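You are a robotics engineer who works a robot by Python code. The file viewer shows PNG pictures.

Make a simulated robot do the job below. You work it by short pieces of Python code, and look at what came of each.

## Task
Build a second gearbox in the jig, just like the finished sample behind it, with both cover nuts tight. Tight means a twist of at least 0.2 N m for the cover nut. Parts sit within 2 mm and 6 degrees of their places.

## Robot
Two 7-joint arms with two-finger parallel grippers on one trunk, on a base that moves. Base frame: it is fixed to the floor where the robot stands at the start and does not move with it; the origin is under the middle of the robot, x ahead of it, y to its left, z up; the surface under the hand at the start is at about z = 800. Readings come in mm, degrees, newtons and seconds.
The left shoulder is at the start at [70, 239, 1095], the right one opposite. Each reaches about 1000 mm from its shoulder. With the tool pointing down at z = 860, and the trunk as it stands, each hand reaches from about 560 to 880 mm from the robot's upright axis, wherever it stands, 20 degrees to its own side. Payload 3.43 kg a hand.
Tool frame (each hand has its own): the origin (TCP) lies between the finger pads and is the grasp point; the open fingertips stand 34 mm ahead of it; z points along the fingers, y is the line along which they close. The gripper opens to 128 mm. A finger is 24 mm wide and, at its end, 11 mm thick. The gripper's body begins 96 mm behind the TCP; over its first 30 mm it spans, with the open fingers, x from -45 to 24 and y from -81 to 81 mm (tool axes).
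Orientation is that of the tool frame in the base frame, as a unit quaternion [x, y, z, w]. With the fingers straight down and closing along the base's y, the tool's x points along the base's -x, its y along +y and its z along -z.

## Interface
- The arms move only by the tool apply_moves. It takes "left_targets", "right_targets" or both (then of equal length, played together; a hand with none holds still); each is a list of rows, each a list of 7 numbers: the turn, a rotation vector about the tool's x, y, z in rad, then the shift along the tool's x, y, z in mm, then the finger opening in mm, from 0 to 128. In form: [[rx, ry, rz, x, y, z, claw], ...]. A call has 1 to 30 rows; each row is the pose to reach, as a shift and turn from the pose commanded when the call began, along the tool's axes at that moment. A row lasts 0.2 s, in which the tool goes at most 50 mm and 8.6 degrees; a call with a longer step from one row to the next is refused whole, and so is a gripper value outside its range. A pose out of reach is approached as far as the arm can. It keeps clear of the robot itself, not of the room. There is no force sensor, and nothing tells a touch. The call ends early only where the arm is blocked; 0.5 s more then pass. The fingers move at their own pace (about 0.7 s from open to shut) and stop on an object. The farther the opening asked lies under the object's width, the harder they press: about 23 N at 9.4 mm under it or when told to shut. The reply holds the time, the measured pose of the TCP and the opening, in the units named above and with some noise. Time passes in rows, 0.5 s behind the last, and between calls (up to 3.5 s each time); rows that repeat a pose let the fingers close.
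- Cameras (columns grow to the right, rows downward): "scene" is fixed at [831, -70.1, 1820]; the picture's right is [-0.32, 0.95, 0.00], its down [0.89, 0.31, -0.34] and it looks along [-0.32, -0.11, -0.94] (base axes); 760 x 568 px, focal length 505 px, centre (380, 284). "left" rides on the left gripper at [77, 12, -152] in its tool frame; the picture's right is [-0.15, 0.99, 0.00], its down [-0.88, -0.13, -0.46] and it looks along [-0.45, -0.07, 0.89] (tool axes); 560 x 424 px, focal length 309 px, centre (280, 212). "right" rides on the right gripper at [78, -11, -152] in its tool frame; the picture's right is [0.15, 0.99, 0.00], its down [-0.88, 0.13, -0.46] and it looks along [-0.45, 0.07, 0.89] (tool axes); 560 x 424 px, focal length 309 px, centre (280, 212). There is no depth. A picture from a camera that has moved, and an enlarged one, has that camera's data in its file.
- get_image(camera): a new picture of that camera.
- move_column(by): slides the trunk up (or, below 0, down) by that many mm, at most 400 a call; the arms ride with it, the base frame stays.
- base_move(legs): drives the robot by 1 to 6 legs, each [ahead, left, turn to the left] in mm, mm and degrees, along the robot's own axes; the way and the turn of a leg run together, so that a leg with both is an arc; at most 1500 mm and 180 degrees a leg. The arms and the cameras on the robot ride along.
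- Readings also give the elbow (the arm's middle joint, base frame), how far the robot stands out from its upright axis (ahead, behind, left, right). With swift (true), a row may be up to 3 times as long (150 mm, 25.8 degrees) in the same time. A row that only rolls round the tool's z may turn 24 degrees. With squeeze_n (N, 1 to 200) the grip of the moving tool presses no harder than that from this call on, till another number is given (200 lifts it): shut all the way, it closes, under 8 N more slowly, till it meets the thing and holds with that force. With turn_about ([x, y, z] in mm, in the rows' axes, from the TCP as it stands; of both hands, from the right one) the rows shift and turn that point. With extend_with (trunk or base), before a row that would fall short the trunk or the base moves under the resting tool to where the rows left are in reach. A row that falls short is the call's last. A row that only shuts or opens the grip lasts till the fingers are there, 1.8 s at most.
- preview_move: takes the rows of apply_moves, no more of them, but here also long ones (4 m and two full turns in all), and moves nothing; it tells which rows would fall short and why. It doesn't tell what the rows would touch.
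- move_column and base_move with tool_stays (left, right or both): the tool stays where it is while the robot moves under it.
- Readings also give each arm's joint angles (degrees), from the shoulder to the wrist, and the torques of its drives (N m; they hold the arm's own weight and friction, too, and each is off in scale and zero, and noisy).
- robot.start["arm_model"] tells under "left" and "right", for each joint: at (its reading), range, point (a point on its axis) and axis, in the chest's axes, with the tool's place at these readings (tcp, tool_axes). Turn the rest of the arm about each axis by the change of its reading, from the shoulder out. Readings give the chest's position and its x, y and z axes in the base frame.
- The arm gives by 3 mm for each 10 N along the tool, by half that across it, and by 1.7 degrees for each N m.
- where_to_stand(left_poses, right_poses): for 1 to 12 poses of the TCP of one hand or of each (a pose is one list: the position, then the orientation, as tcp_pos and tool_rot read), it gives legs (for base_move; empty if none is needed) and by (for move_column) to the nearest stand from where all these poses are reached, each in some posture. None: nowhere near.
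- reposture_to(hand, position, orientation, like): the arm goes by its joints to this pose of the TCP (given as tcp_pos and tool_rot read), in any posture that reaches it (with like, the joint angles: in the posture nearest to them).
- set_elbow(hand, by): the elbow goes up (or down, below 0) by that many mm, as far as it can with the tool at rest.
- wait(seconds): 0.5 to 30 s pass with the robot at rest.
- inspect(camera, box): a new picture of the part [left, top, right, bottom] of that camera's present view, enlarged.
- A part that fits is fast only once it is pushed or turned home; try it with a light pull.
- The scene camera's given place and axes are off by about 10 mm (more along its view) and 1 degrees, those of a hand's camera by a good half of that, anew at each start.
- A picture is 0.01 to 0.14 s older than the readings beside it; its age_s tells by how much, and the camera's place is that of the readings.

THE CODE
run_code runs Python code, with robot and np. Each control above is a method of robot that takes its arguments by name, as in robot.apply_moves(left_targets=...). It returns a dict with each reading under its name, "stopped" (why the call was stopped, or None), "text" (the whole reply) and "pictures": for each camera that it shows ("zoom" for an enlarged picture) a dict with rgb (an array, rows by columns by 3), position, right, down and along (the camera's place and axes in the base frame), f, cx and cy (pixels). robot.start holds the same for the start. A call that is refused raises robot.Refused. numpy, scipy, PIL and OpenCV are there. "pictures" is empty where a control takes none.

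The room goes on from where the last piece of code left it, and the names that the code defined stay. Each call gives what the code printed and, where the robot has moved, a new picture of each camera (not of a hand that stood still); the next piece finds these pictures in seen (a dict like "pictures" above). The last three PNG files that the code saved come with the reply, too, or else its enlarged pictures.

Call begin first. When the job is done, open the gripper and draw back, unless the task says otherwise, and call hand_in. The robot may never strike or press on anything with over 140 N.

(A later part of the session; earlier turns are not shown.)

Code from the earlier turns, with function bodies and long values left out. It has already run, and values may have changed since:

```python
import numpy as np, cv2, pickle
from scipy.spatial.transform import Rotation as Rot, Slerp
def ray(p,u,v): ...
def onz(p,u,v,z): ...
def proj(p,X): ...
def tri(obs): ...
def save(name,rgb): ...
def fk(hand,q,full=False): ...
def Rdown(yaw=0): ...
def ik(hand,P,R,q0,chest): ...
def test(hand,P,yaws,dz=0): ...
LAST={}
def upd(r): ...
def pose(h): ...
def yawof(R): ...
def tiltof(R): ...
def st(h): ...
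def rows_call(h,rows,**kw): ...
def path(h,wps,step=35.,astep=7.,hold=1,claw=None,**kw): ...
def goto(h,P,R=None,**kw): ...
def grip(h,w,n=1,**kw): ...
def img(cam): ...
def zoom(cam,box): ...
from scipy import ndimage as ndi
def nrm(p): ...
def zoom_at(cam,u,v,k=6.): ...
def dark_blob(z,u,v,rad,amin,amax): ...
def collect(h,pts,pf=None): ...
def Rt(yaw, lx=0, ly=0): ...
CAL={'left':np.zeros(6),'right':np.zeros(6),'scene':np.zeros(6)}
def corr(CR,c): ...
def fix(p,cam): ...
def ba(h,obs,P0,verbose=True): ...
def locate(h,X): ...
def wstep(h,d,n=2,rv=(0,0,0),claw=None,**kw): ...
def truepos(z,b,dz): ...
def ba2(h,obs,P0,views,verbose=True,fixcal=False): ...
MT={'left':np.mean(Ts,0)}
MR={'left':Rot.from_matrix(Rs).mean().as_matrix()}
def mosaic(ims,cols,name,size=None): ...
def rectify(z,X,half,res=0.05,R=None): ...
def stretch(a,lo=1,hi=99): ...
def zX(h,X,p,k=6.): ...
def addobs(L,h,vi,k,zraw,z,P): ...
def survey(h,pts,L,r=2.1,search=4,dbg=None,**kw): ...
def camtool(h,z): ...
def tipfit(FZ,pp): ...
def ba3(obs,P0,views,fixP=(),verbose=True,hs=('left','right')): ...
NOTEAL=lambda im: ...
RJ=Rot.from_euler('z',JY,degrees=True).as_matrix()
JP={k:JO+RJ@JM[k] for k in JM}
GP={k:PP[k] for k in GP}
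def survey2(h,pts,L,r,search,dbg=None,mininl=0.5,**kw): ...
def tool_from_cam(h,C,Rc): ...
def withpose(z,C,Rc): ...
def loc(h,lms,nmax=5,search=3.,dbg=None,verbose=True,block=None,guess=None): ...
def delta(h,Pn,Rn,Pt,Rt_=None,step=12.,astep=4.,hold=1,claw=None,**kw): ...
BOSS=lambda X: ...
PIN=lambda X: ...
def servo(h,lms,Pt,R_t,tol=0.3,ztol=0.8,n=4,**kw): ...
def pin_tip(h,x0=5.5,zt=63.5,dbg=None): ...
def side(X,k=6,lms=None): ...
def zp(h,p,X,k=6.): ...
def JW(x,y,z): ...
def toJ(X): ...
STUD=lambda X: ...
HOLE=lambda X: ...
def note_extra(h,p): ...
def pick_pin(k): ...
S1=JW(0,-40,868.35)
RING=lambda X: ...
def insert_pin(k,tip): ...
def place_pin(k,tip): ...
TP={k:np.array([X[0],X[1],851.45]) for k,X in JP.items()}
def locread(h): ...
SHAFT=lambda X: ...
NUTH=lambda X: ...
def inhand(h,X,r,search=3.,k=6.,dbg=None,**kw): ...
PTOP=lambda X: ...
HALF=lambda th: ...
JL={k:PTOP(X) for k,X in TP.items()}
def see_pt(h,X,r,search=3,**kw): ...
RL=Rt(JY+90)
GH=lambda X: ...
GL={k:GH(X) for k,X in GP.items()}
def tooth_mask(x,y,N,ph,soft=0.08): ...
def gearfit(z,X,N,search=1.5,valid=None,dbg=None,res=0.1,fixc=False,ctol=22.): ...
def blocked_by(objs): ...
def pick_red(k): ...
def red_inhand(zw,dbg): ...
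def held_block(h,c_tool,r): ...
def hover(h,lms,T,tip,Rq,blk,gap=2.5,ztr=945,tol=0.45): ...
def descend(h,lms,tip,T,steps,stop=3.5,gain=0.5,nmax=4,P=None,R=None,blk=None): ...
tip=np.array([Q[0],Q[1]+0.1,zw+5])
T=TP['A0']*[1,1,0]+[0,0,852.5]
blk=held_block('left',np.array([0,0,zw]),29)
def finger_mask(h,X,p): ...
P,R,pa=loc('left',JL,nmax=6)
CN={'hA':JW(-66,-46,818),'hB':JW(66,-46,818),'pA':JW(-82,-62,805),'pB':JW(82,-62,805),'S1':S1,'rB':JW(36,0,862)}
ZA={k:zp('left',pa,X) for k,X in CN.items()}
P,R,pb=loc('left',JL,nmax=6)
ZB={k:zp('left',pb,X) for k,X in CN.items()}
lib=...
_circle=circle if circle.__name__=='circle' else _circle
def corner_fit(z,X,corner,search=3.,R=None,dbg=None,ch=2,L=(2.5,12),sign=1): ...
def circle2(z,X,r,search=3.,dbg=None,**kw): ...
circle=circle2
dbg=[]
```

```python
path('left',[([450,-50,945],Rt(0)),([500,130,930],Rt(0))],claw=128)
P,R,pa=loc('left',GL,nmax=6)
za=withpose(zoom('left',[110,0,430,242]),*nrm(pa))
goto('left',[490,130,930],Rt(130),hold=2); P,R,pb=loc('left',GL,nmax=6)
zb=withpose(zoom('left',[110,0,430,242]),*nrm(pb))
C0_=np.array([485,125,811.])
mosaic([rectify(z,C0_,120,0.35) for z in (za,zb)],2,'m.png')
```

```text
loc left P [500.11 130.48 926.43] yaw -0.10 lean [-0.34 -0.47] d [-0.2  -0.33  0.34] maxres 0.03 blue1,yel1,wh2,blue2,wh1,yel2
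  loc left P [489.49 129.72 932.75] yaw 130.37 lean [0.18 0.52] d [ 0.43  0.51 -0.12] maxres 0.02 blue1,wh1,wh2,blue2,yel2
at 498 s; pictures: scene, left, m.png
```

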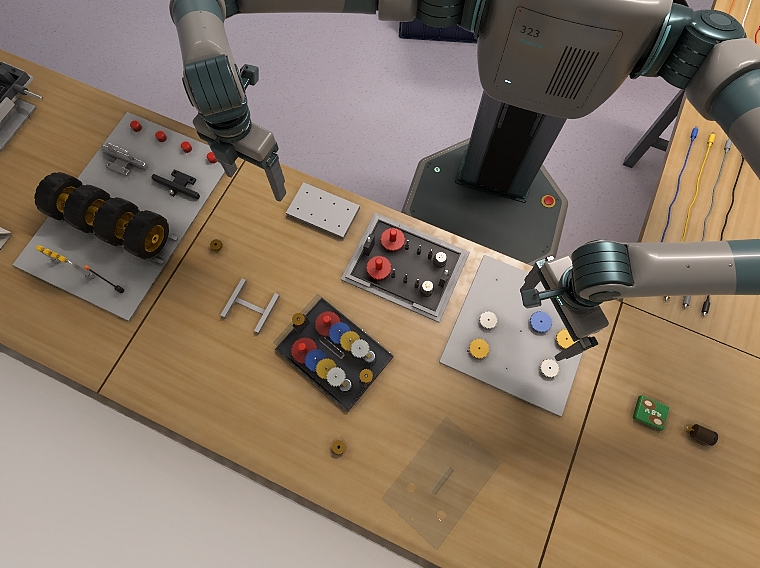

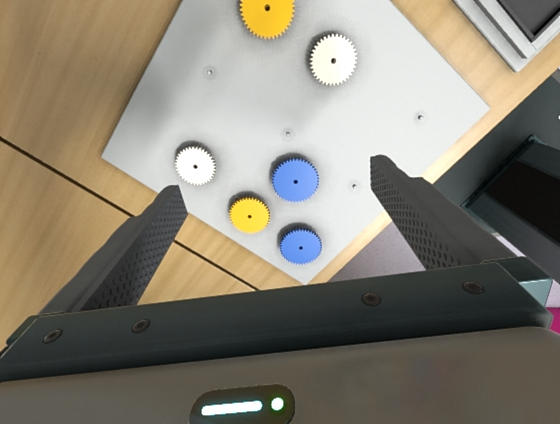

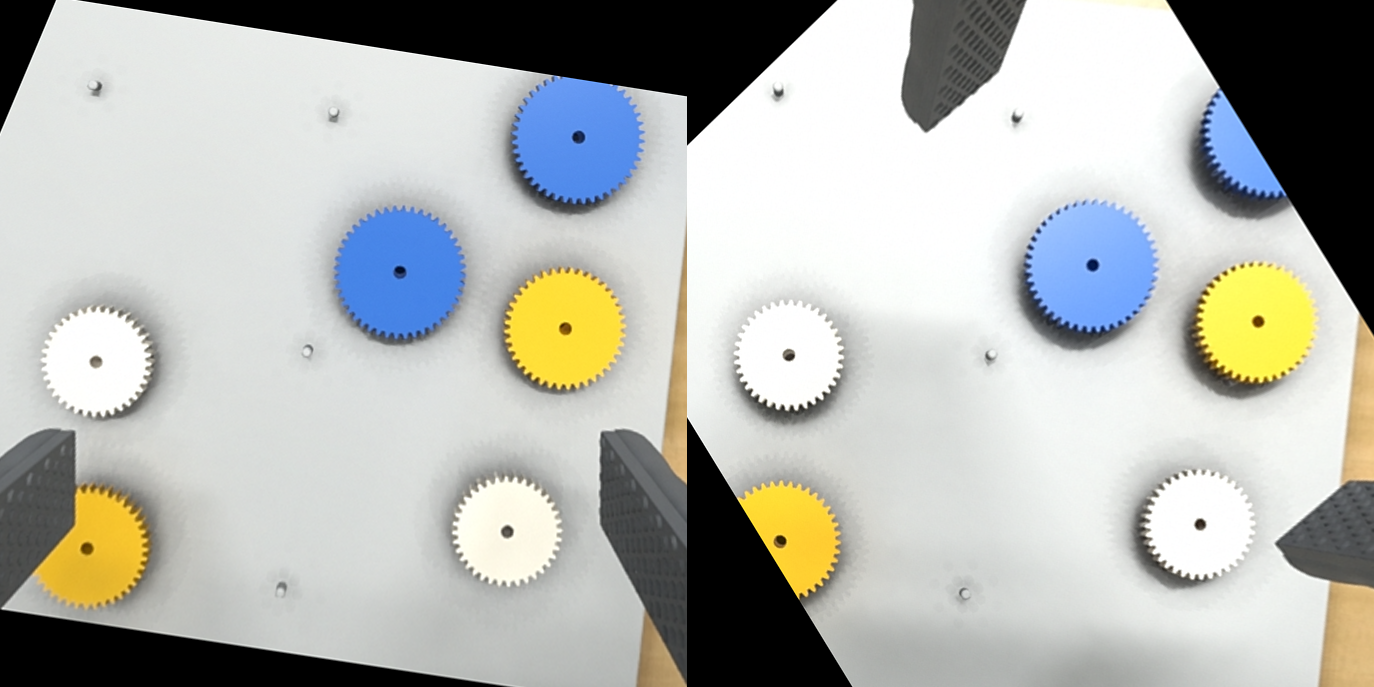

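```python
lib=r'''
NT={'blu':44,'yel':40,'wh1':36,'wh2':36}
def best_yaw(k,rng=range(30,140,4)):
    X=GP[k]; r=NT[k[:3]]/2+1; out=[]
    for yw in rng:
        R=Rt(yw); pts=np.array([X+R@[a,s*b,0] for a in (-12,-6,0,6,12) for b in (r,r+8,r+16) for s in (-1,1)])
        d=min([np.linalg.norm((pts-GP[j])[:,:2],axis=1).min()-NT[j[:3]]/2-1 for j in GL if j!=k and j in NT_ALL]+[99])
        out.append((min(d,14)-abs(yw-83.7)*0.02,yw,d))
    return max(out)[1:]
NT_ALL=['blue1','blue2','yel1','yel2','wh1','wh2']
def gear_inhand(k,zw,dbg=None):
    h='left'; N=NT[k[:3]]; p=camtool(h,img(h)); z=camtool(h,zoom_at(h,*proj(p,[0,0,zw]),3.6))
    Q,rr,sc,inl=circle(z,[0,0,zw],2.2,2.5,sign=1,ch=lambda im:im.max(2),tol=0.35)
    G,ph,c=gearfit(z,Q,N,search=0.5,dbg=dbg,valid=lambda A,B:(abs(B)<N/2*0.62))
    Gf,phf,cf=gearfit(z,Q,N,search=1.,valid=lambda A,B:(abs(B)<N/2*0.7)&(A>0))
    Gb,phb,cb=gearfit(z,Q,N,search=1.,valid=lambda A,B:(abs(B)<N/2*0.6)&(A<0))
    print('bore',Q,'r %.2f inl %.2f'%(rr,inl),'teeth',G-Q,'phase %.2f'%np.degrees(ph),'c %.3f'%c,'front',(Gf-Q)[:2],'back',(Gb-Q)[:2])
    return Q,ph
def pick_gear(k,dz=0.):
    h='left'; X=GP[k]; N=NT[k[:3]]; yw,cl=best_yaw(k); Rg=Rt(yw); print('yaw',yw,'clear',cl)
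    Pg=np.array([X[0],X[1],X[2]+28.6+dz]); Pn=pose(h)[0]
    path(h,[([Pn[0],Pn[1],max(925,Pn[2])],None),([X[0],X[1],925],Rg),(Pg+[0,0,16],Rg)],claw=N+2+9,step=30)
    P,R,p=loc(h,GL,nmax=4)
    delta(h,P,R,Pg,Rg,step=5)
    P,R,p=servo(h,GL,Pg,Rg,tol=0.6,ztol=0.5,n=4,nmax=4,verbose=False)
    del GL[k]
    grip(h,0,2); P,R,p=loc(h,GL,nmax=4); print('width',LAST['left_gripper_width']); zw=P[2]-X[2]
    dbg=[]; gear_inhand(k,zw,dbg)
    delta(h,P,R,P+[0,0,25],step=6)
    Q,ph=gear_inhand(k,zw,dbg)
    return zw,Q,ph,dbg
'''
open('/workdir/lib18.py','w').write(lib); exec(lib)
zw,Q,phw,dbg=pick_gear('blue1'); mosaic(dbg,2,'m.png',(550,550))
```

```text
yaw 82 clear 21.726940280064767
  loc left P [459.19 146.1  860.87] yaw 81.77 lean [ 0.04 -0.31] d [-0.45  0.32 -0.25] maxres 0.05 blue1,yel1,wh1,yel2
  servo err [-0.05  0.01 -0.37] [ 0.09 -0.03  0.24]
  loc left P [459.57 144.78 846.5 ] yaw 81.77 lean [-0.15  0.02] d [ 0.16 -1.01 -0.5 ] maxres 0.01 wh1,yel2,yel1
width 41.9
bore [ 0.17  0.2  29.13] r 2.25 inl 1.00 teeth [0.11 0.01 0.  ] phase 3.22 c 0.038 front [-0.1  -0.03] back [ 0.34 -0.06]
bore [ 0.18  0.19 29.13] r 2.26 inl 0.99 teeth [0.14 0.01 0.  ] phase 3.24 c 0.034 front [-0.05 -0.1 ] back [ 0.33 -0.12]
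at 505 s; pictures: scene, left, m.png
```

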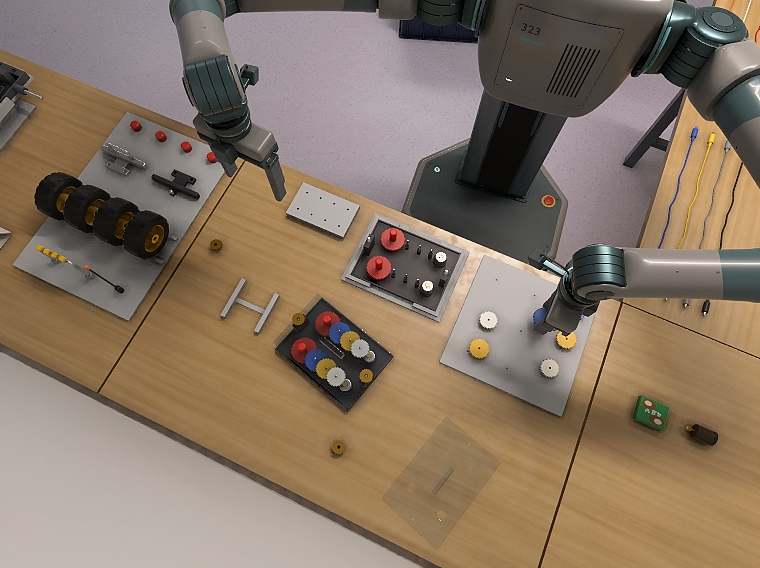

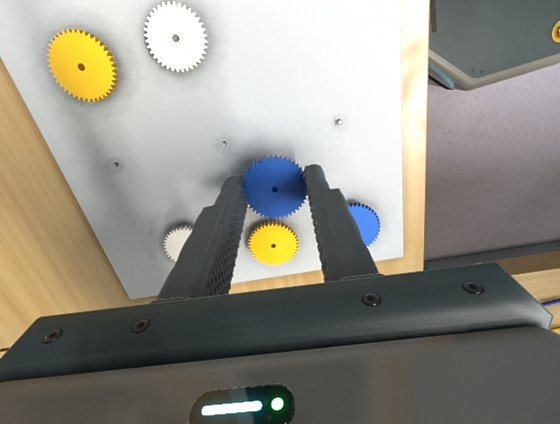

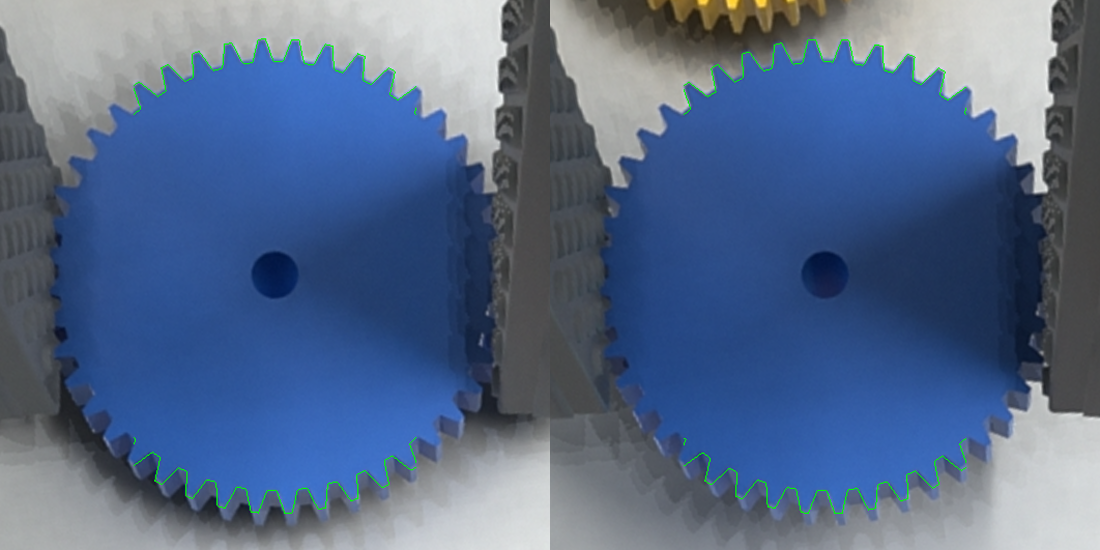

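```python
tip=np.array([Q[0],Q[1],zw+12.4]); T=TP['B1']*[1,1,0]+[0,0,852.5]
JLb={k:v for k,v in JL.items() if k!='B1'}; blk=held_block('left',np.array([0,0,zw]),24)
P,R,p,e=hover('left',JLb,T,tip,RL,blk,ztr=930)
assert np.linalg.norm(e[:2])<0.8
P,R,p,lag=descend('left',JLb,tip,T,[-4,-3,-4],stop=2.5,P=P,R=R,blk=blk)
dbg=[]; gear_inhand('blue',zw,dbg); mosaic(dbg,1,'m.png',(550,550))
```

```text
loc left P [ 457.47 -177.28  911.18] yaw 83.86 lean [-0.03  0.04] d [-1.15 -0.76  0.48] maxres 0.07 A1,pB,MB,S1,A3
hover [-0.14  0.06  2.93] [-0.04 -0.06 -0.17]
cmd -4.0 lag 0.39 tip [ 0.14 -0.06 -0.68] z 851.82 lean [-0.09  0.04] [28.34, 0.79, 9.98, -4.62]
cmd -7.0 lag 0.15 tip [-0.43  0.   -3.92] z 848.58 lean [-0.07  0.03] [27.34, 0.94, 9.53, -3.6]
cmd -11.0 lag 0.21 tip [ 0.8  -0.06 -7.85] z 844.65 lean [-0.06  0.01] [27.83, 0.76, 10.0, -4.57]
bore [ 0.18  0.19 29.13] r 2.24 inl 1.00 teeth [-0. -0.  0.] phase 3.23 c 0.043 front [-0.27 -0.23] back [0.24 0.  ]
at 516 s; pictures: scene, left, m.png
```

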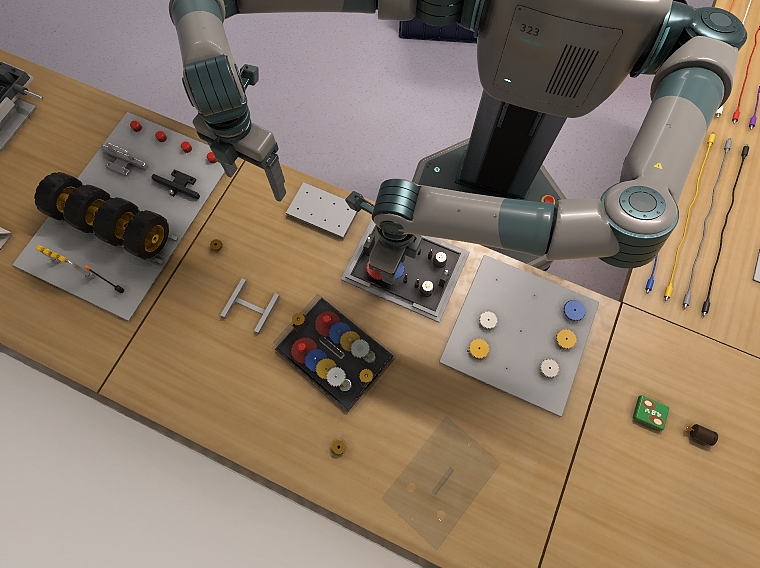

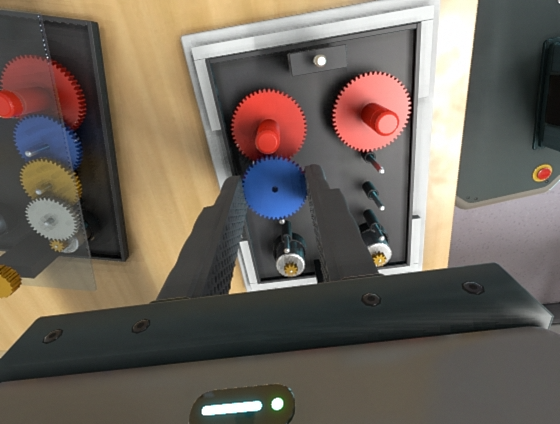

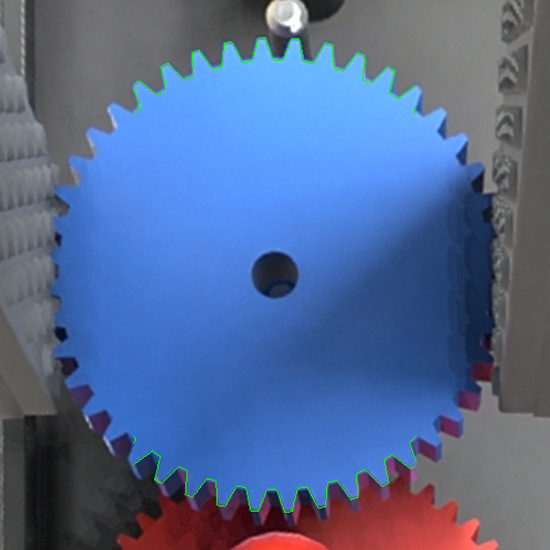

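```python
def wheel_phase(h,p,X,N,valid=None,dbg=None,k=3.6):
    z=zp(h,p,X,k); Q,ph,c=gearfit(z,X,N,search=1.,dbg=dbg,valid=valid); return Q,ph,c
XR=JP['B0']*[1,1,0]+[0,0,826.5]; dbg=[]
back=lambda A,B:B<8
P,R,p,lag=descend('left',JLb,tip,T,[-8,-7],stop=2.5,P=P,R=R,blk=blk)
Q_,ph,c=wheel_phase('left',p,XR,52,back,dbg); print('red',Q_-XR,np.degrees(ph),c)
P,R,p,lag=descend('left',JLb,tip,T,[-2,-1.5,-1.5,-1.5,-1.5,-1.5],stop=1.8,P=P,R=R,blk=blk)
Q_,ph,c=wheel_phase('left',p,XR,52,back,dbg); print('red',Q_-XR,np.degrees(ph),c)
gear_inhand('blue',zw,dbg); mosaic(dbg,3,'m.png',(400,400))
```

```text
cmd -8.0 lag 0.99 tip [ -0.09  -0.47 -14.86] z 837.64 lean [-0.07  0.01] [28.09, 1.88, 9.93, -3.86]
cmd -15.0 lag -0.37 tip [ -0.68  -0.11 -23.22] z 829.28 lean [-0.11  0.04] [28.14, 0.78, 9.92, -4.08]
red [-0.3  -0.25  0.  ] 5.252821038461884 0.035221785403540026
cmd -2.0 lag 0.18 tip [  0.08  -0.14 -25.04] z 827.46 lean [-0.07  0.02] [27.73, 0.77, 9.5, -4.32]
cmd -3.5 lag 0.18 tip [  0.25   0.5  -26.54] z 825.96 lean [-0.01  0.05] [27.86, 0.73, 10.05, -4.32]
cmd -5.0 lag 0.59 tip [  0.13   0.18 -27.63] z 824.87 lean [-0.05  0.03] [27.13, -0.06, 10.51, -4.48]
cmd -6.5 lag 1.00 tip [ -0.31   0.56 -28.72] z 823.78 lean [-0.04  0.03] [27.22, 1.33, 10.32, -3.46]
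cmd -8.0 lag 0.28 tip [ -0.24  -0.31 -30.95] z 821.55 lean [-0.03  0.05] [28.21, 0.04, 9.94, -4.28]
cmd -9.5 lag 0.88 tip [  0.03   0.16 -31.85] z 820.65 lean [-0.05  0.  ] [27.92, 1.78, 9.55, -3.7]
red [-0.32 -0.26  0.  ] 5.288718663386457 0.03564863393684123
bore [ 1.76 -1.91 29.13] r 2.12 inl 0.48 teeth [-0.98  0.7   0.  ] phase 7.63 c 0.173 front [-1.73  2.15] back [-1.36  2.2 ]
at 522 s; pictures: scene, left, m.png
```

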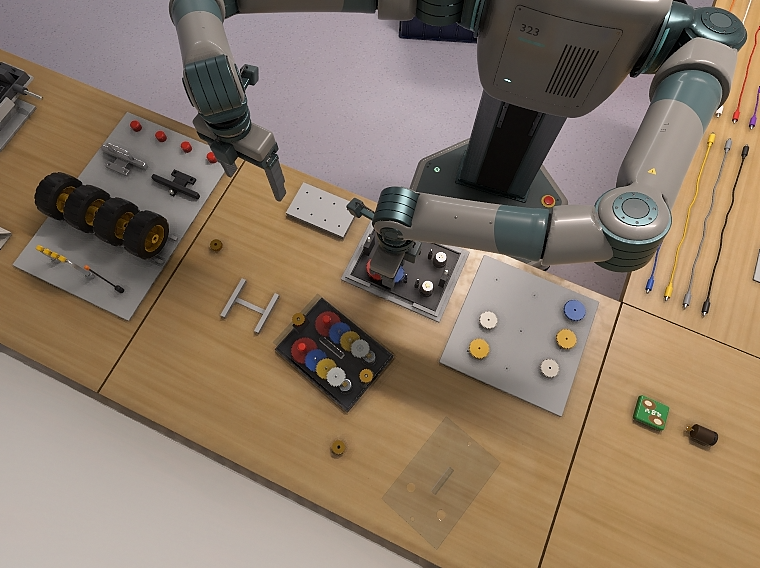

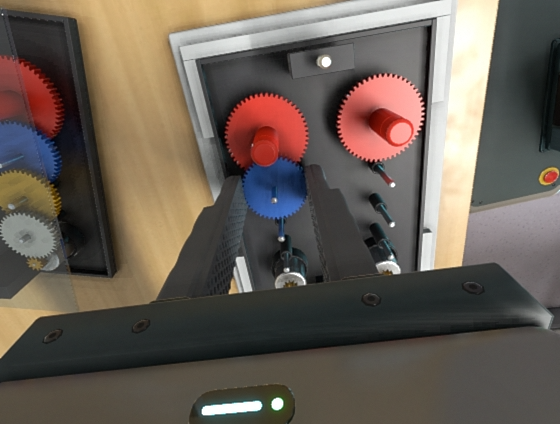

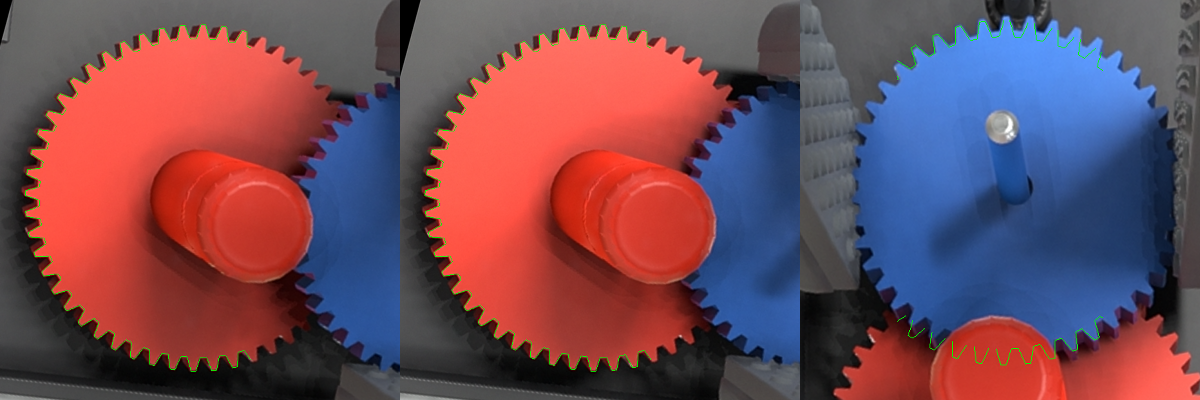

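```python
P,R,p,lag=descend('left',JLb,tip,T,[-1.5,-1.5],stop=2.2,P=P,R=R,blk=blk)
delta('left',P,R,P+[0,0,2.5],step=2); grip('left',53,2); delta('left',P,R,P+[0,0,48],step=10)
def top_height(k,N,z0,views,dbg=None,valid=None):
    o=[];X=JP[k]*[1,1,0]+[0,0,z0]
    for p_,z in views:
        Q_,ph,c=gearfit(z,X,N,search=1.,dbg=dbg,valid=valid); o.append((z,*proj(z,Q_))); print(k,Q_-X,'ph %.2f c %.3f'%(np.degrees(ph),c))
    X_,e=tri(o); print(k,'top',X_-JP[k]*[1,1,0],np.round(e,2)); return X_
XB=JP['B1']*[1,1,0]+[0,0,833.5]
P,R,pa=loc('left',JL,nmax=6); za=zp('left',pa,XB,4); zra=zp('left',pa,XR,4)
goto('left',[470,-170,925],Rt(175),claw=110,hold=2); P,R,pb=loc('left',JL,nmax=6); zb=zp('left',pb,XB,4); zrb=zp('left',pb,XR,4)
dbg=[]; top_height('B1',44,833.5,[(pa,za),(pb,zb)],dbg,valid=lambda A,B:B>-12); top_height('B0',52,826.5,[(pa,zra),(pb,zrb)],dbg,valid=back); mosaic(dbg,4,'m.png',(350,350))
```

```text
cmd -1.5 lag 1.47 tip [  0.14   0.37 -31.88] z 820.62 lean [0.02 0.02] [25.15, 0.01, 9.24, -3.72]
cmd -3.0 lag 2.97 tip [  0.13   0.36 -31.87] z 820.63 lean [0.03 0.01] [24.01, 0.1, 8.17, -3.7]
  loc left P [ 457.53 -175.53  908.07] yaw 83.87 lean [-0.01  0.07] d [-0.25 -0.11  0.34] maxres 0.19 A1,pB,MB,S1,B1,A2
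  loc left P [ 469.33 -169.81  926.51] yaw 174.67 lean [-0.08 -0.31] d [-1.1  -0.7  -0.76] maxres 0.23 A1,pB,B3,MA!,A3,B1,A2
B1 [-0.21  0.11  0.  ] ph 6.95 c 0.081
B1 [-0.39  0.11  0.  ] ph 6.82 c 0.050
B1 top [ -0.26   0.05 833.8 ] [0.04 0.04]
B0 [-0.36 -0.33  0.  ] ph 5.25 c 0.037
B0 [-1.   -0.47  0.  ] ph 5.02 c 0.114
B0 top [ -0.51  -0.47 827.74] [0.09 0.09]
at 529 s; pictures: scene, left, m.png
```

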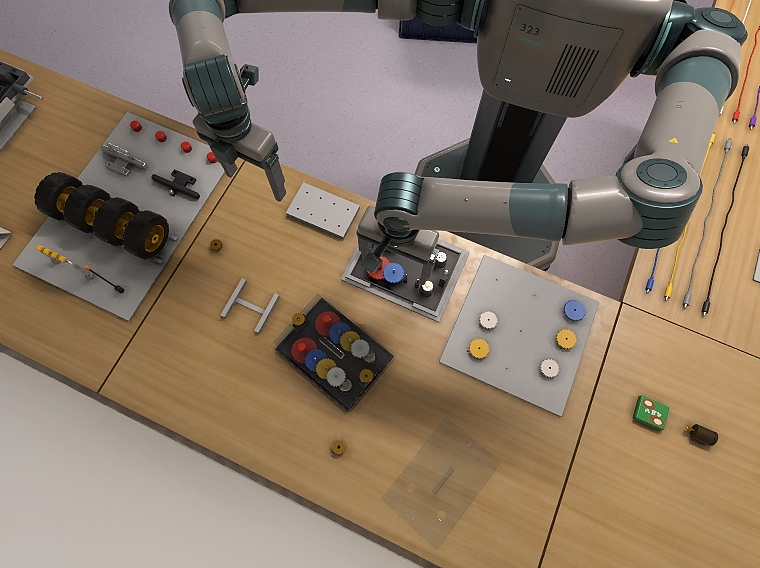

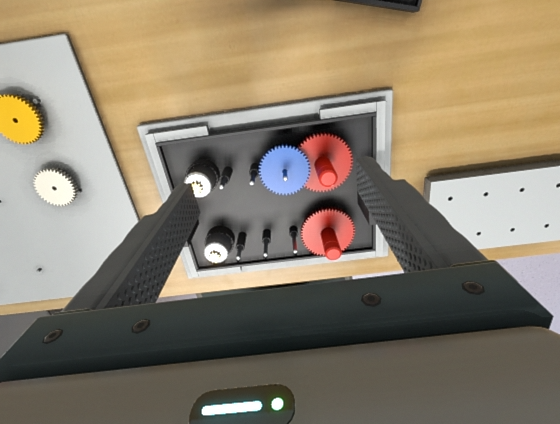

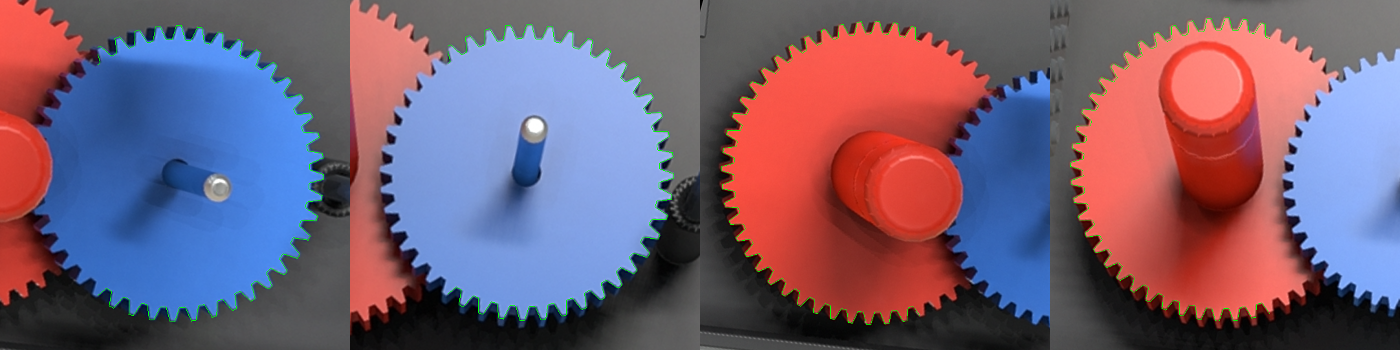

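```python
lib=r'''
def refresh(h,keys=None):
    fixed={k:v for k,v in JL.items() if k not in ('pA','pB')}
    P,R,p=loc(h,fixed,nmax=9,verbose=False); out=[]
    for k,(X,r,kw) in list(JL.items()):
        if (keys and k not in keys) or k=='S1' or not finger_mask(h,X,p): continue
        Q,rr,sc,inl=circle(zp(h,p,X),X,r,1.5,**kw)
        if inl>0.7 and abs(rr-r)<0.1 and np.linalg.norm(Q-X)<0.8: JL[k]=(Q,r,kw); out.append('%s(%.2f,%.2f)'%(k,*(Q-X)[:2]))
    print('refresh',' '.join(out))
SEAT={1:821.,2:827.5,3:834.}
def start_gear(pin,zw,Q,Rq=None):
    Rq=RL if Rq is None else Rq
    tip=np.array([Q[0],Q[1],zw+12.4]); T=JL[pin][0]*[1,1,0]+[0,0,852.5]
    L={k:v for k,v in JL.items() if k!=pin}; blk=held_block('left',np.array([0,0,zw]),24)
    P,R,p,e=hover('left',L,T,tip,Rq,blk,ztr=930)
    assert np.linalg.norm(e[:2])<0.8
    P,R,p,lag=descend('left',L,tip,T,[-4,-3,-2.5],stop=2.3,P=P,R=R,blk=blk)
    assert lag<2.3
    return L,blk,tip,T,P,R
def seat_gear(pin,L,blk,tip,T,P,R):
    zs=SEAT[int(pin[1])]; z=(P+R@tip)[2]; d=z-(zs+7.5); n=int(np.ceil(d/8))
    if d>0.5:
        P,R,p,lag=descend('left',L,tip,T,[-d/n]*n,stop=2.5,P=P,R=R,blk=blk); assert lag<2.5
    P,R,p,lag=descend('left',L,tip,T,[-1.6]*8,stop=2.2,P=P,R=R,blk=blk)
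    z=(P+R@tip)[2]; print('stopped at %.2f, seat %.2f'%(z,zs))
    return P,R,p,z-zs
def release_gear(P,R,N):
    delta('left',P,R,P+[0,0,2.],step=2); grip('left',N+2+7,2); delta('left',P,R,P+[0,0,48],step=10)
'''
open('/workdir/lib19.py','w').write(lib); exec(lib)
goto('left',[430,-160,920],RL,claw=128,hold=2); refresh('left')
zw,Q,phw,dbg=pick_gear('blue2')
L,blk,tip,T,P,R=start_gear('A1',zw,Q)
P,R,p,dz=seat_gear('A1',L,blk,tip,T,P,R)
z=zp('left',p,JP['A1'],3)
```

```text
refresh A1(0.10,0.02) A2(0.03,-0.00) A3(-0.06,-0.03) B1(0.33,0.23) B2(0.03,0.01) B3(-0.00,-0.01) MB(-0.04,0.02) pB(0.24,0.10)
yaw 38 clear 16.14163955533605
  loc left P [410.8  205.06 862.67] yaw 37.98 lean [-0.1   0.31] d [ 0.51 -0.08 -0.44] maxres 0.00 blue2,wh1
  weak fix ['blue2'] [0.]
  weak fix ['blue2'] [0.]
  servo err [-0.16 -0.33  0.26] [0.16 0.06 0.03]
no landmarks []
width 42.0
bore [ 0.41  0.11 28.21] r 2.27 inl 1.00 teeth [0.05 0.05 0.  ] phase 0.81 c 0.040 front [-0.15  0.01] back [0.3  0.21]
bore [ 0.42  0.11 28.21] r 2.27 inl 1.00 teeth [0.08 0.04 0.  ] phase 0.83 c 0.046 front [-0.14 -0.01] back [0.37 0.11]
  loc left P [ 387.28 -168.21  911.66] yaw 83.52 lean [ 0.19 -0.36] d [-0.59 -0.68  0.11] maxres 0.06 A3,pB,pA,S1,B1
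hover [-0.27  0.32  2.72] [ 0.09 -0.03 -0.23]
cmd -4.0 lag 0.23 tip [-0.02  0.84 -1.05] z 851.45 lean [-0.01 -0.09] [25.9, 2.12, 9.97, -3.73]
cmd -7.0 lag 0.40 tip [-0.15 -0.39 -3.88] z 848.62 lean [-0.01 -0.04] [26.0, 1.22, 10.36, -3.77]
cmd -9.5 lag -0.16 tip [ 0.19  0.59 -6.94] z 845.56 lean [-0.02 -0.1 ] [26.56, 1.6, 10.4, -4.01]
cmd -5.7 lag -0.34 tip [ -0.31  -0.41 -12.96] z 839.54 lean [-0.05 -0.09] [25.87, 1.51, 10.57, -4.59]
cmd -11.4 lag -0.26 tip [  0.72   0.19 -18.58] z 833.92 lean [-0.01 -0.08] [26.12, 1.21, 10.53, -4.75]
cmd -17.1 lag -0.35 tip [  0.1   -0.37 -24.35] z 828.15 lean [-0.06 -0.06] [25.34, 0.76, 10.41, -4.18]
cmd -1.6 lag 0.45 tip [ -0.18  -0.66 -25.5 ] z 827.00 lean [-0.03 -0.06] [26.3, 0.76, 10.43, -4.08]
cmd -3.2 lag 0.16 tip [  0.04   0.29 -27.39] z 825.11 lean [-0.05 -0.06] [25.82, 1.41, 10.8, -3.5]
cmd -4.8 lag -0.24 tip [ -0.23   0.14 -29.39] z 823.11 lean [-0.05 -0.07] [25.87, 0.8, 10.57, -3.93]
cmd -6.4 lag -0.55 tip [ -0.06  -0.15 -31.3 ] z 821.20 lean [-0.03 -0.07] [25.99, 1.19, 10.09, -3.68]
cmd -8.0 lag 0.24 tip [  0.38  -0.17 -32.11] z 820.39 lean [-0.06 -0.07] [25.95, 1.48, 10.08, -3.98]
cmd -9.6 lag 1.80 tip [  0.26  -0.06 -32.15] z 820.35 lean [ 0.11 -0.19] [24.96, 1.49, 8.38, -3.02]
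cmd -11.2 lag 3.40 tip [  0.25  -0.04 -32.15] z 820.35 lean [ 0.16 -0.21] [23.58, 1.61, 7.97, -2.71]
stopped at 820.35, seat 821.00
at 557 s; pictures: scene, left, 2452_zoom.png, 2453_zoom.png, 2454_zoom.png
```

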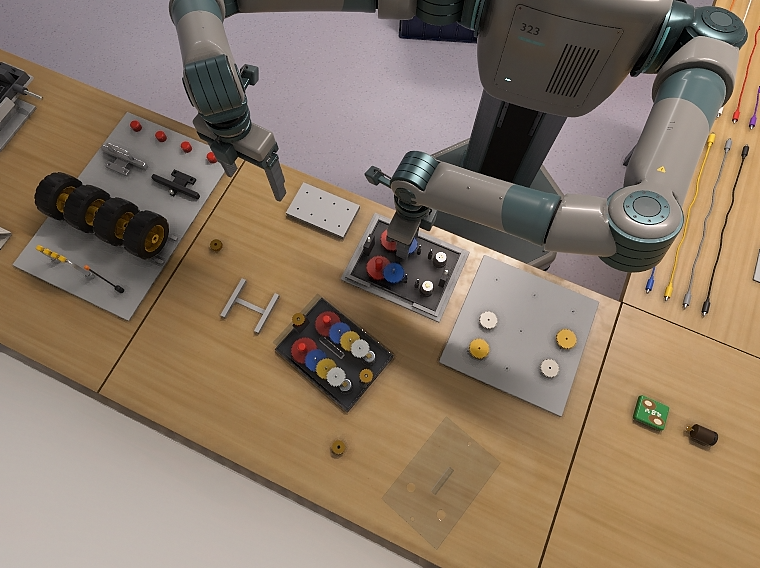

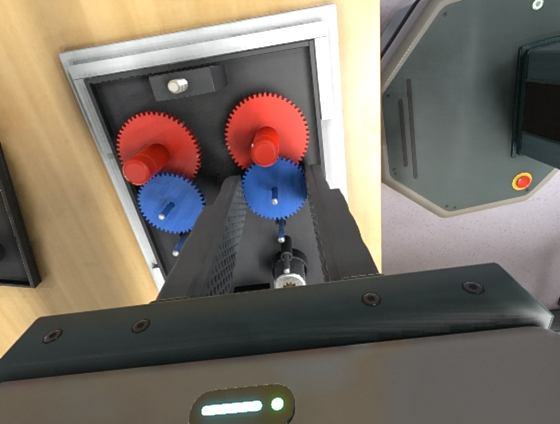

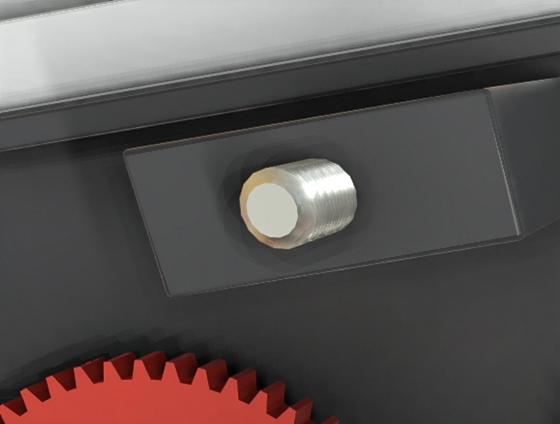

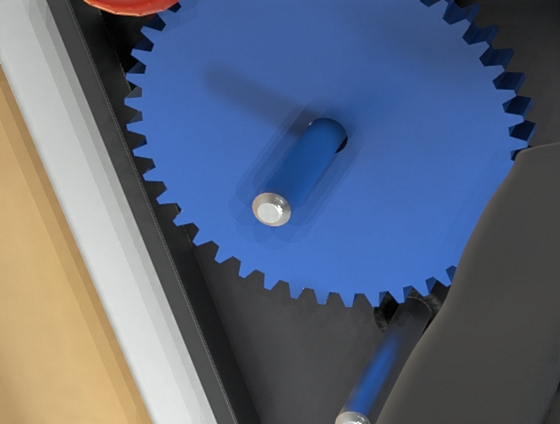

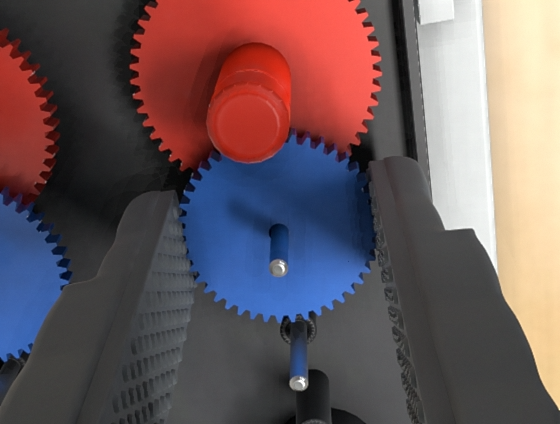

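```python
release_gear(P,R,44)
goto('left',[430,-150,920],RL,claw=128,hold=2); refresh('left')
zw,Q,phw,dbg=pick_gear('yel2')
L,blk,tip,T,P,R=start_gear('B2',zw,Q)
P,R,p,dz=seat_gear('B2',L,blk,tip,T,P,R)
z=zp('left',p,JP['B2'],3); mosaic(dbg+[z['rgb']],3,'m.png',(450,400))
```

```text
refresh A1(-0.02,-0.01) A2(0.03,-0.00) A3(0.01,-0.03) B1(0.03,-0.04) B2(0.01,0.03) B3(0.00,0.03) MB(0.00,-0.01) pB(0.14,-0.04)
yaw 82 clear 15.570140500960953
  loc left P [479.91 199.27 862.54] yaw 81.96 lean [-0.08 -0.01] d [ 0.61 -0.01 -0.16] maxres 0.01 wh2,yel2
  servo err [ 0.31  0.09 -0.18] [-0.04 -0.11  0.05]
  weak fix ['wh2'] [0.]
  loc left P [477.77 201.69 846.79] yaw 82.00 lean [-0.12 -0.09] d [-0.52  0.35 -0.15] maxres 0.00 wh2
width 37.7
bore [-0.06  0.06 29.4 ] r 2.28 inl 0.93 teeth [0.11 0.03 0.  ] phase 7.17 c 0.067 front [-0.24 -0.24] back [0.52 0.05]
bore [-0.06  0.07 29.4 ] r 2.28 inl 0.80 teeth [0.15 0.01 0.  ] phase 7.20 c 0.075 front [-0.23 -0.28] back [ 0.6  -0.03]
  loc left P [ 460.77 -147.03  911.67] yaw 83.96 lean [ 0.24 -0.41] d [-0.45 -0.36  0.23] maxres 0.10 A1,MB,B1,MA!,A3,A2
hover [-0.41  0.1   2.32] [-0.24 -0.1  -0.03]
cmd -4.0 lag -0.29 tip [-0.09  0.25 -1.97] z 850.53 lean [-0.09  0.2 ] [27.97, 1.7, 10.33, -3.8]
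cmd -7.0 lag 0.46 tip [-0.3   0.03 -4.22] z 848.28 lean [-0.17  0.2 ] [28.46, 0.76, 10.31, -3.88]
cmd -9.5 lag 0.68 tip [ 0.3   0.16 -6.5 ] z 846.00 lean [-0.14  0.18] [28.28, 0.56, 10.27, -4.42]
cmd -5.5 lag -0.54 tip [ -0.57   0.26 -12.54] z 839.96 lean [-0.06  0.23] [28.02, 1.54, 9.77, -3.37]
cmd -11.0 lag -1.05 tip [  0.02  -0.44 -18.55] z 833.95 lean [-0.11  0.22] [27.41, 0.2, 9.91, -3.69]
cmd -1.6 lag 0.58 tip [  0.53  -0.47 -19.57] z 832.93 lean [-0.07  0.22] [28.17, 0.79, 10.3, -4.01]
cmd -3.2 lag 1.17 tip [  0.06  -0.1  -20.58] z 831.92 lean [-0.03  0.1 ] [27.56, 1.41, 9.86, -3.89]
cmd -4.8 lag 0.39 tip [  0.71   0.23 -22.96] z 829.54 lean [-0.14  0.22] [28.25, 0.6, 9.91, -4.02]
cmd -6.4 lag 0.26 tip [  0.29  -0.21 -24.68] z 827.82 lean [-0.04  0.21] [27.87, 0.95, 10.71, -4.15]
cmd -8.0 lag 0.65 tip [ -0.17   0.37 -25.89] z 826.61 lean [-0.05  0.2 ] [28.23, 1.74, 10.12, -3.83]
cmd -9.6 lag 1.83 tip [ -0.25   0.44 -26.31] z 826.19 lean [-0.01  0.22] [27.96, 0.4, 9.31, -3.34]
cmd -11.2 lag 3.49 tip [ -0.24   0.37 -26.25] z 826.25 lean [-0.05  0.17] [24.96, 0.48, 8.84, -3.96]
stopped at 826.25, seat 827.50
at 584 s; pictures: scene, left, m.png
```

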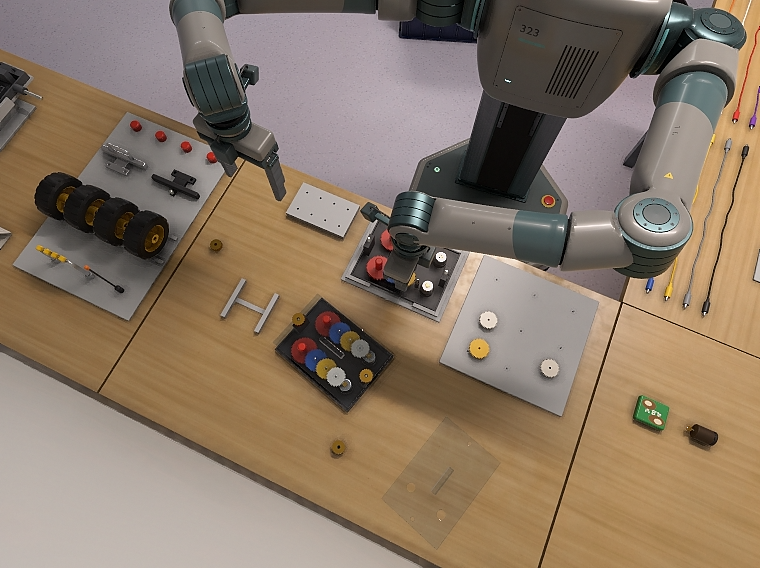

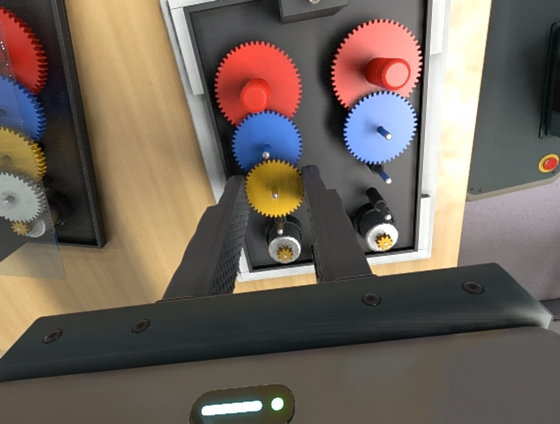

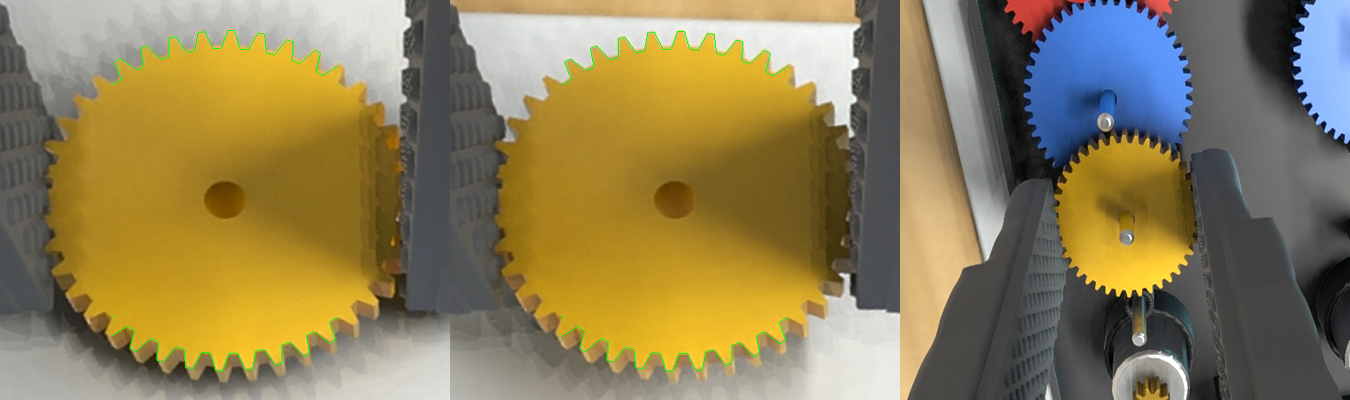

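```python
release_gear(P,R,40)
goto('left',[430,-150,920],RL,claw=128,hold=2); refresh('left')
for k in GP: GP[k]=GP[k]
zw,Q,phw,dbg=pick_gear('yel1')
L,blk,tip,T,P,R=start_gear('A2',zw,Q)
P,R,p,dz=seat_gear('A2',L,blk,tip,T,P,R)
z=zp('left',p,JP['A2'],3); mosaic(dbg+[z['rgb']],3,'m.png',(450,400))
```

```text
refresh A1(0.01,-0.01) A2(0.01,-0.01) A3(0.01,0.01) B1(-0.00,-0.04) B3(0.01,0.03) MB(0.02,0.04)
yaw 42 clear 15.35640370661713
  loc left P [553.99  36.4  859.99] yaw 41.95 lean [-0.33 -0.07] d [ 0.28 -0.3  -0.03] maxres 0.03 wh1,yel1
  servo err [-0.45 -0.01  0.08] [-0.04  0.16  0.04]
  weak fix ['wh1'] [0.]
  loc left P [553.96  37.94 845.73] yaw 41.88 lean [0.09 0.11] d [-0.05 -0.36 -0.08] maxres 0.00 wh1
width 37.9
bore [ 0.63  0.13 28.33] r 2.27 inl 1.00 teeth [0.   0.03 0.  ] phase 7.03 c 0.051 front [-0.27 -0.02] back [0.33 0.17]
bore [ 0.62  0.13 28.33] r 2.27 inl 1.00 teeth [0.09 0.04 0.  ] phase 7.03 c 0.061 front [-0.23 -0.01] back [0.44 0.12]
  loc left P [ 389.57 -137.88  909.24] yaw 83.76 lean [ 0.11 -0.2 ] d [-0.74 -0.46  0.92] maxres 0.03 A1,B3,S1,MA,B1
hover [ 0.2  -0.03  2.39] [-0.18 -0.24 -0.05]
cmd -4.0 lag -0.53 tip [-0.62  0.15 -2.15] z 850.35 lean [-0.11  0.19] [25.67, 1.42, 10.54, -3.78]
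cmd -7.0 lag 0.20 tip [ 0.12  0.18 -4.41] z 848.09 lean [-0.18  0.22] [26.08, 1.57, 10.14, -4.03]
cmd -9.5 lag 0.55 tip [-0.23 -0.15 -6.56] z 845.94 lean [-0.15  0.19] [25.87, 0.83, 10.94, -4.01]
cmd -5.5 lag -0.46 tip [  0.16   0.5  -12.49] z 840.01 lean [-0.19  0.17] [25.89, 1.51, 10.01, -4.36]
cmd -10.9 lag -0.96 tip [ -0.2   -0.49 -18.46] z 834.04 lean [-0.26  0.16] [26.56, 1.26, 9.89, -4.07]
cmd -1.6 lag -0.38 tip [  0.22   0.47 -20.44] z 832.06 lean [-0.16  0.17] [26.58, 1.74, 10.37, -4.13]
cmd -3.2 lag 0.20 tip [ -0.03   0.33 -21.45] z 831.05 lean [-0.19  0.23] [25.63, 1.39, 10.19, -4.68]
cmd -4.8 lag 0.84 tip [ -0.53   0.53 -22.42] z 830.08 lean [-0.21  0.2 ] [26.04, 1.53, 10.0, -3.71]
cmd -6.4 lag 0.37 tip [  0.17   0.72 -24.49] z 828.01 lean [-0.19  0.15] [25.86, 0.87, 10.22, -4.54]
cmd -8.0 lag 0.80 tip [ -0.11   0.44 -25.66] z 826.84 lean [-0.18  0.16] [25.87, 0.73, 9.72, -3.97]
cmd -9.6 lag 2.39 tip [ -0.1    0.43 -25.67] z 826.83 lean [-0.21  0.14] [24.5, 1.03, 8.19, -4.53]
stopped at 826.83, seat 827.50
at 610 s; pictures: scene, left, m.png
```

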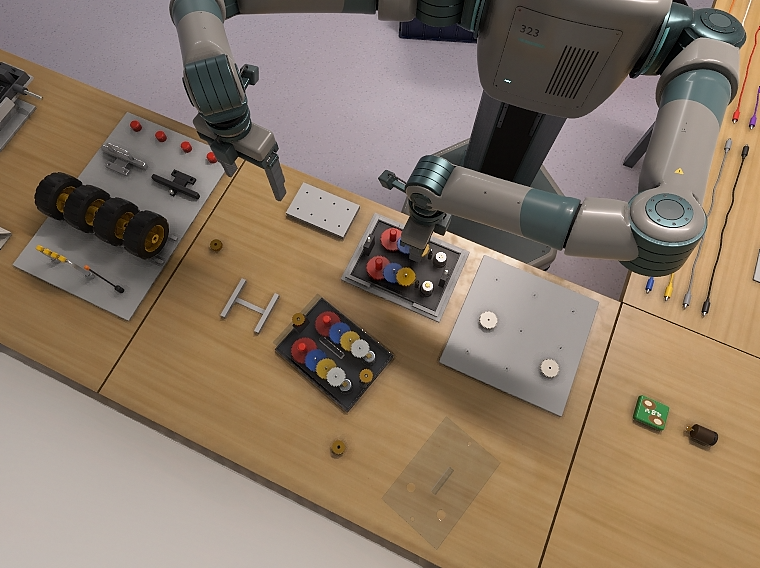

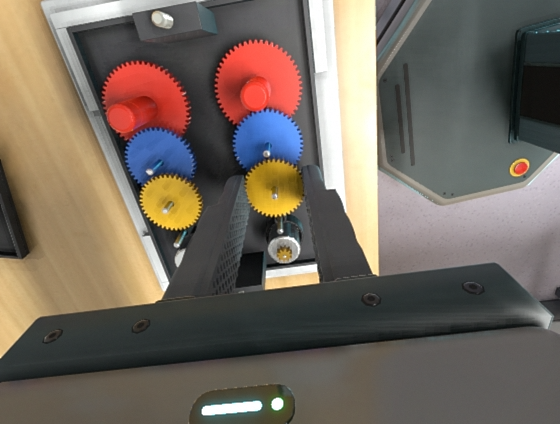

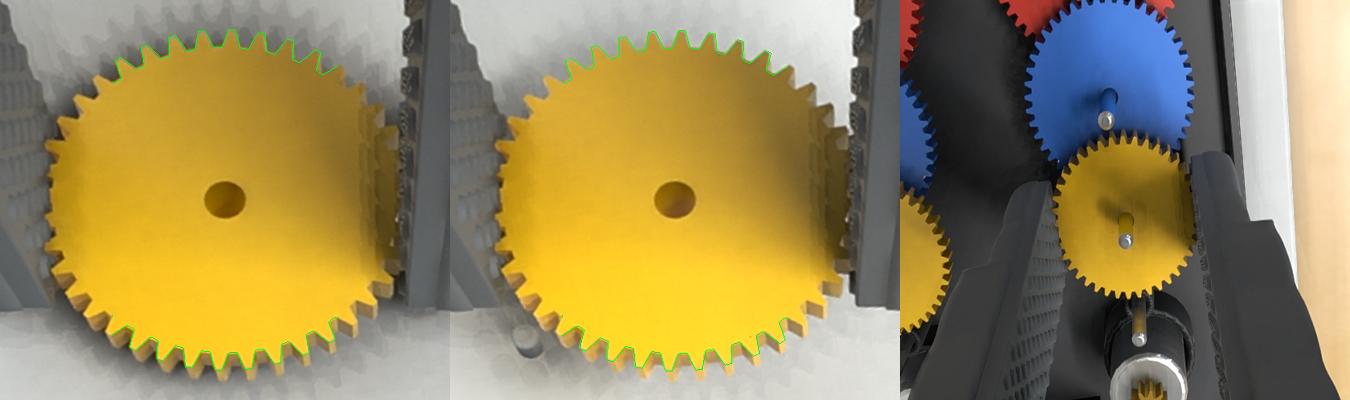

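```python
release_gear(P,R,40)
goto('left',[430,-75,915],RL,claw=128,hold=2); refresh('left')
P,R,p=loc('left',JL,nmax=6); dbg=[]; MPH={}
for k in ('MA','MB'):
    X=JL[k][0]-[0,0,0.7]; z=zp('left',p,X); Q_,ph,c=gearfit(z,X,10,search=-1.2,fixc=True,dbg=dbg,res=0.04,ctol=14); MPH[k]=ph; print(k,np.degrees(ph),c)
zw,Q,phw,dbg2=pick_gear('wh2')
mosaic(dbg+dbg2[1:],3,'m.png',(400,400))
```

```text
refresh A1(0.07,0.02) A2(0.34,-0.64) A3(-0.02,0.02) B1(-0.02,-0.10) B3(-0.02,0.01) MB(-0.01,0.02)
  loc left P [427.92 -73.89 913.05] yaw 83.74 lean [-0.06  0.26] d [ 0.16  0.03 -0.03] maxres 0.14 A1,MB,B1,MA!,A3,B2,A2,-B2
MA 33.529119508498326 0.1720010273895954
MB 17.570281653651882 0.11547830691276062
yaw 82 clear 99
  weak fix ['wh2'] [0.]
  loc left P [549.48 180.55 863.57] yaw 82.09 lean [0.1  0.24] d [ 0.43 -0.08  0.02] maxres 0.00 wh2
  weak fix ['wh2'] [0.]
  weak fix ['wh2'] [0.]
  weak fix ['wh2'] [0.]
  weak fix ['wh2'] [0.]
  weak fix ['wh2'] [0.]
  servo err [ 0.46  0.06 -0.24] [ 0.06  0.01 -0.12]
no landmarks []
width 33.9
bore [ 0.07  0.09 28.67] r 2.24 inl 1.00 teeth [-0.08  0.02  0.  ] phase 0.75 c 0.070 front [-0.13 -0.17] back [-0.09  0.47]
bore [ 0.07  0.1  28.67] r 2.29 inl 0.66 teeth [0.08 0.05 0.  ] phase 0.61 c 0.087 front [-0.38 -0.87] back [ 0.74 -0.77]
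at 623 s; pictures: scene, left, m.png
```

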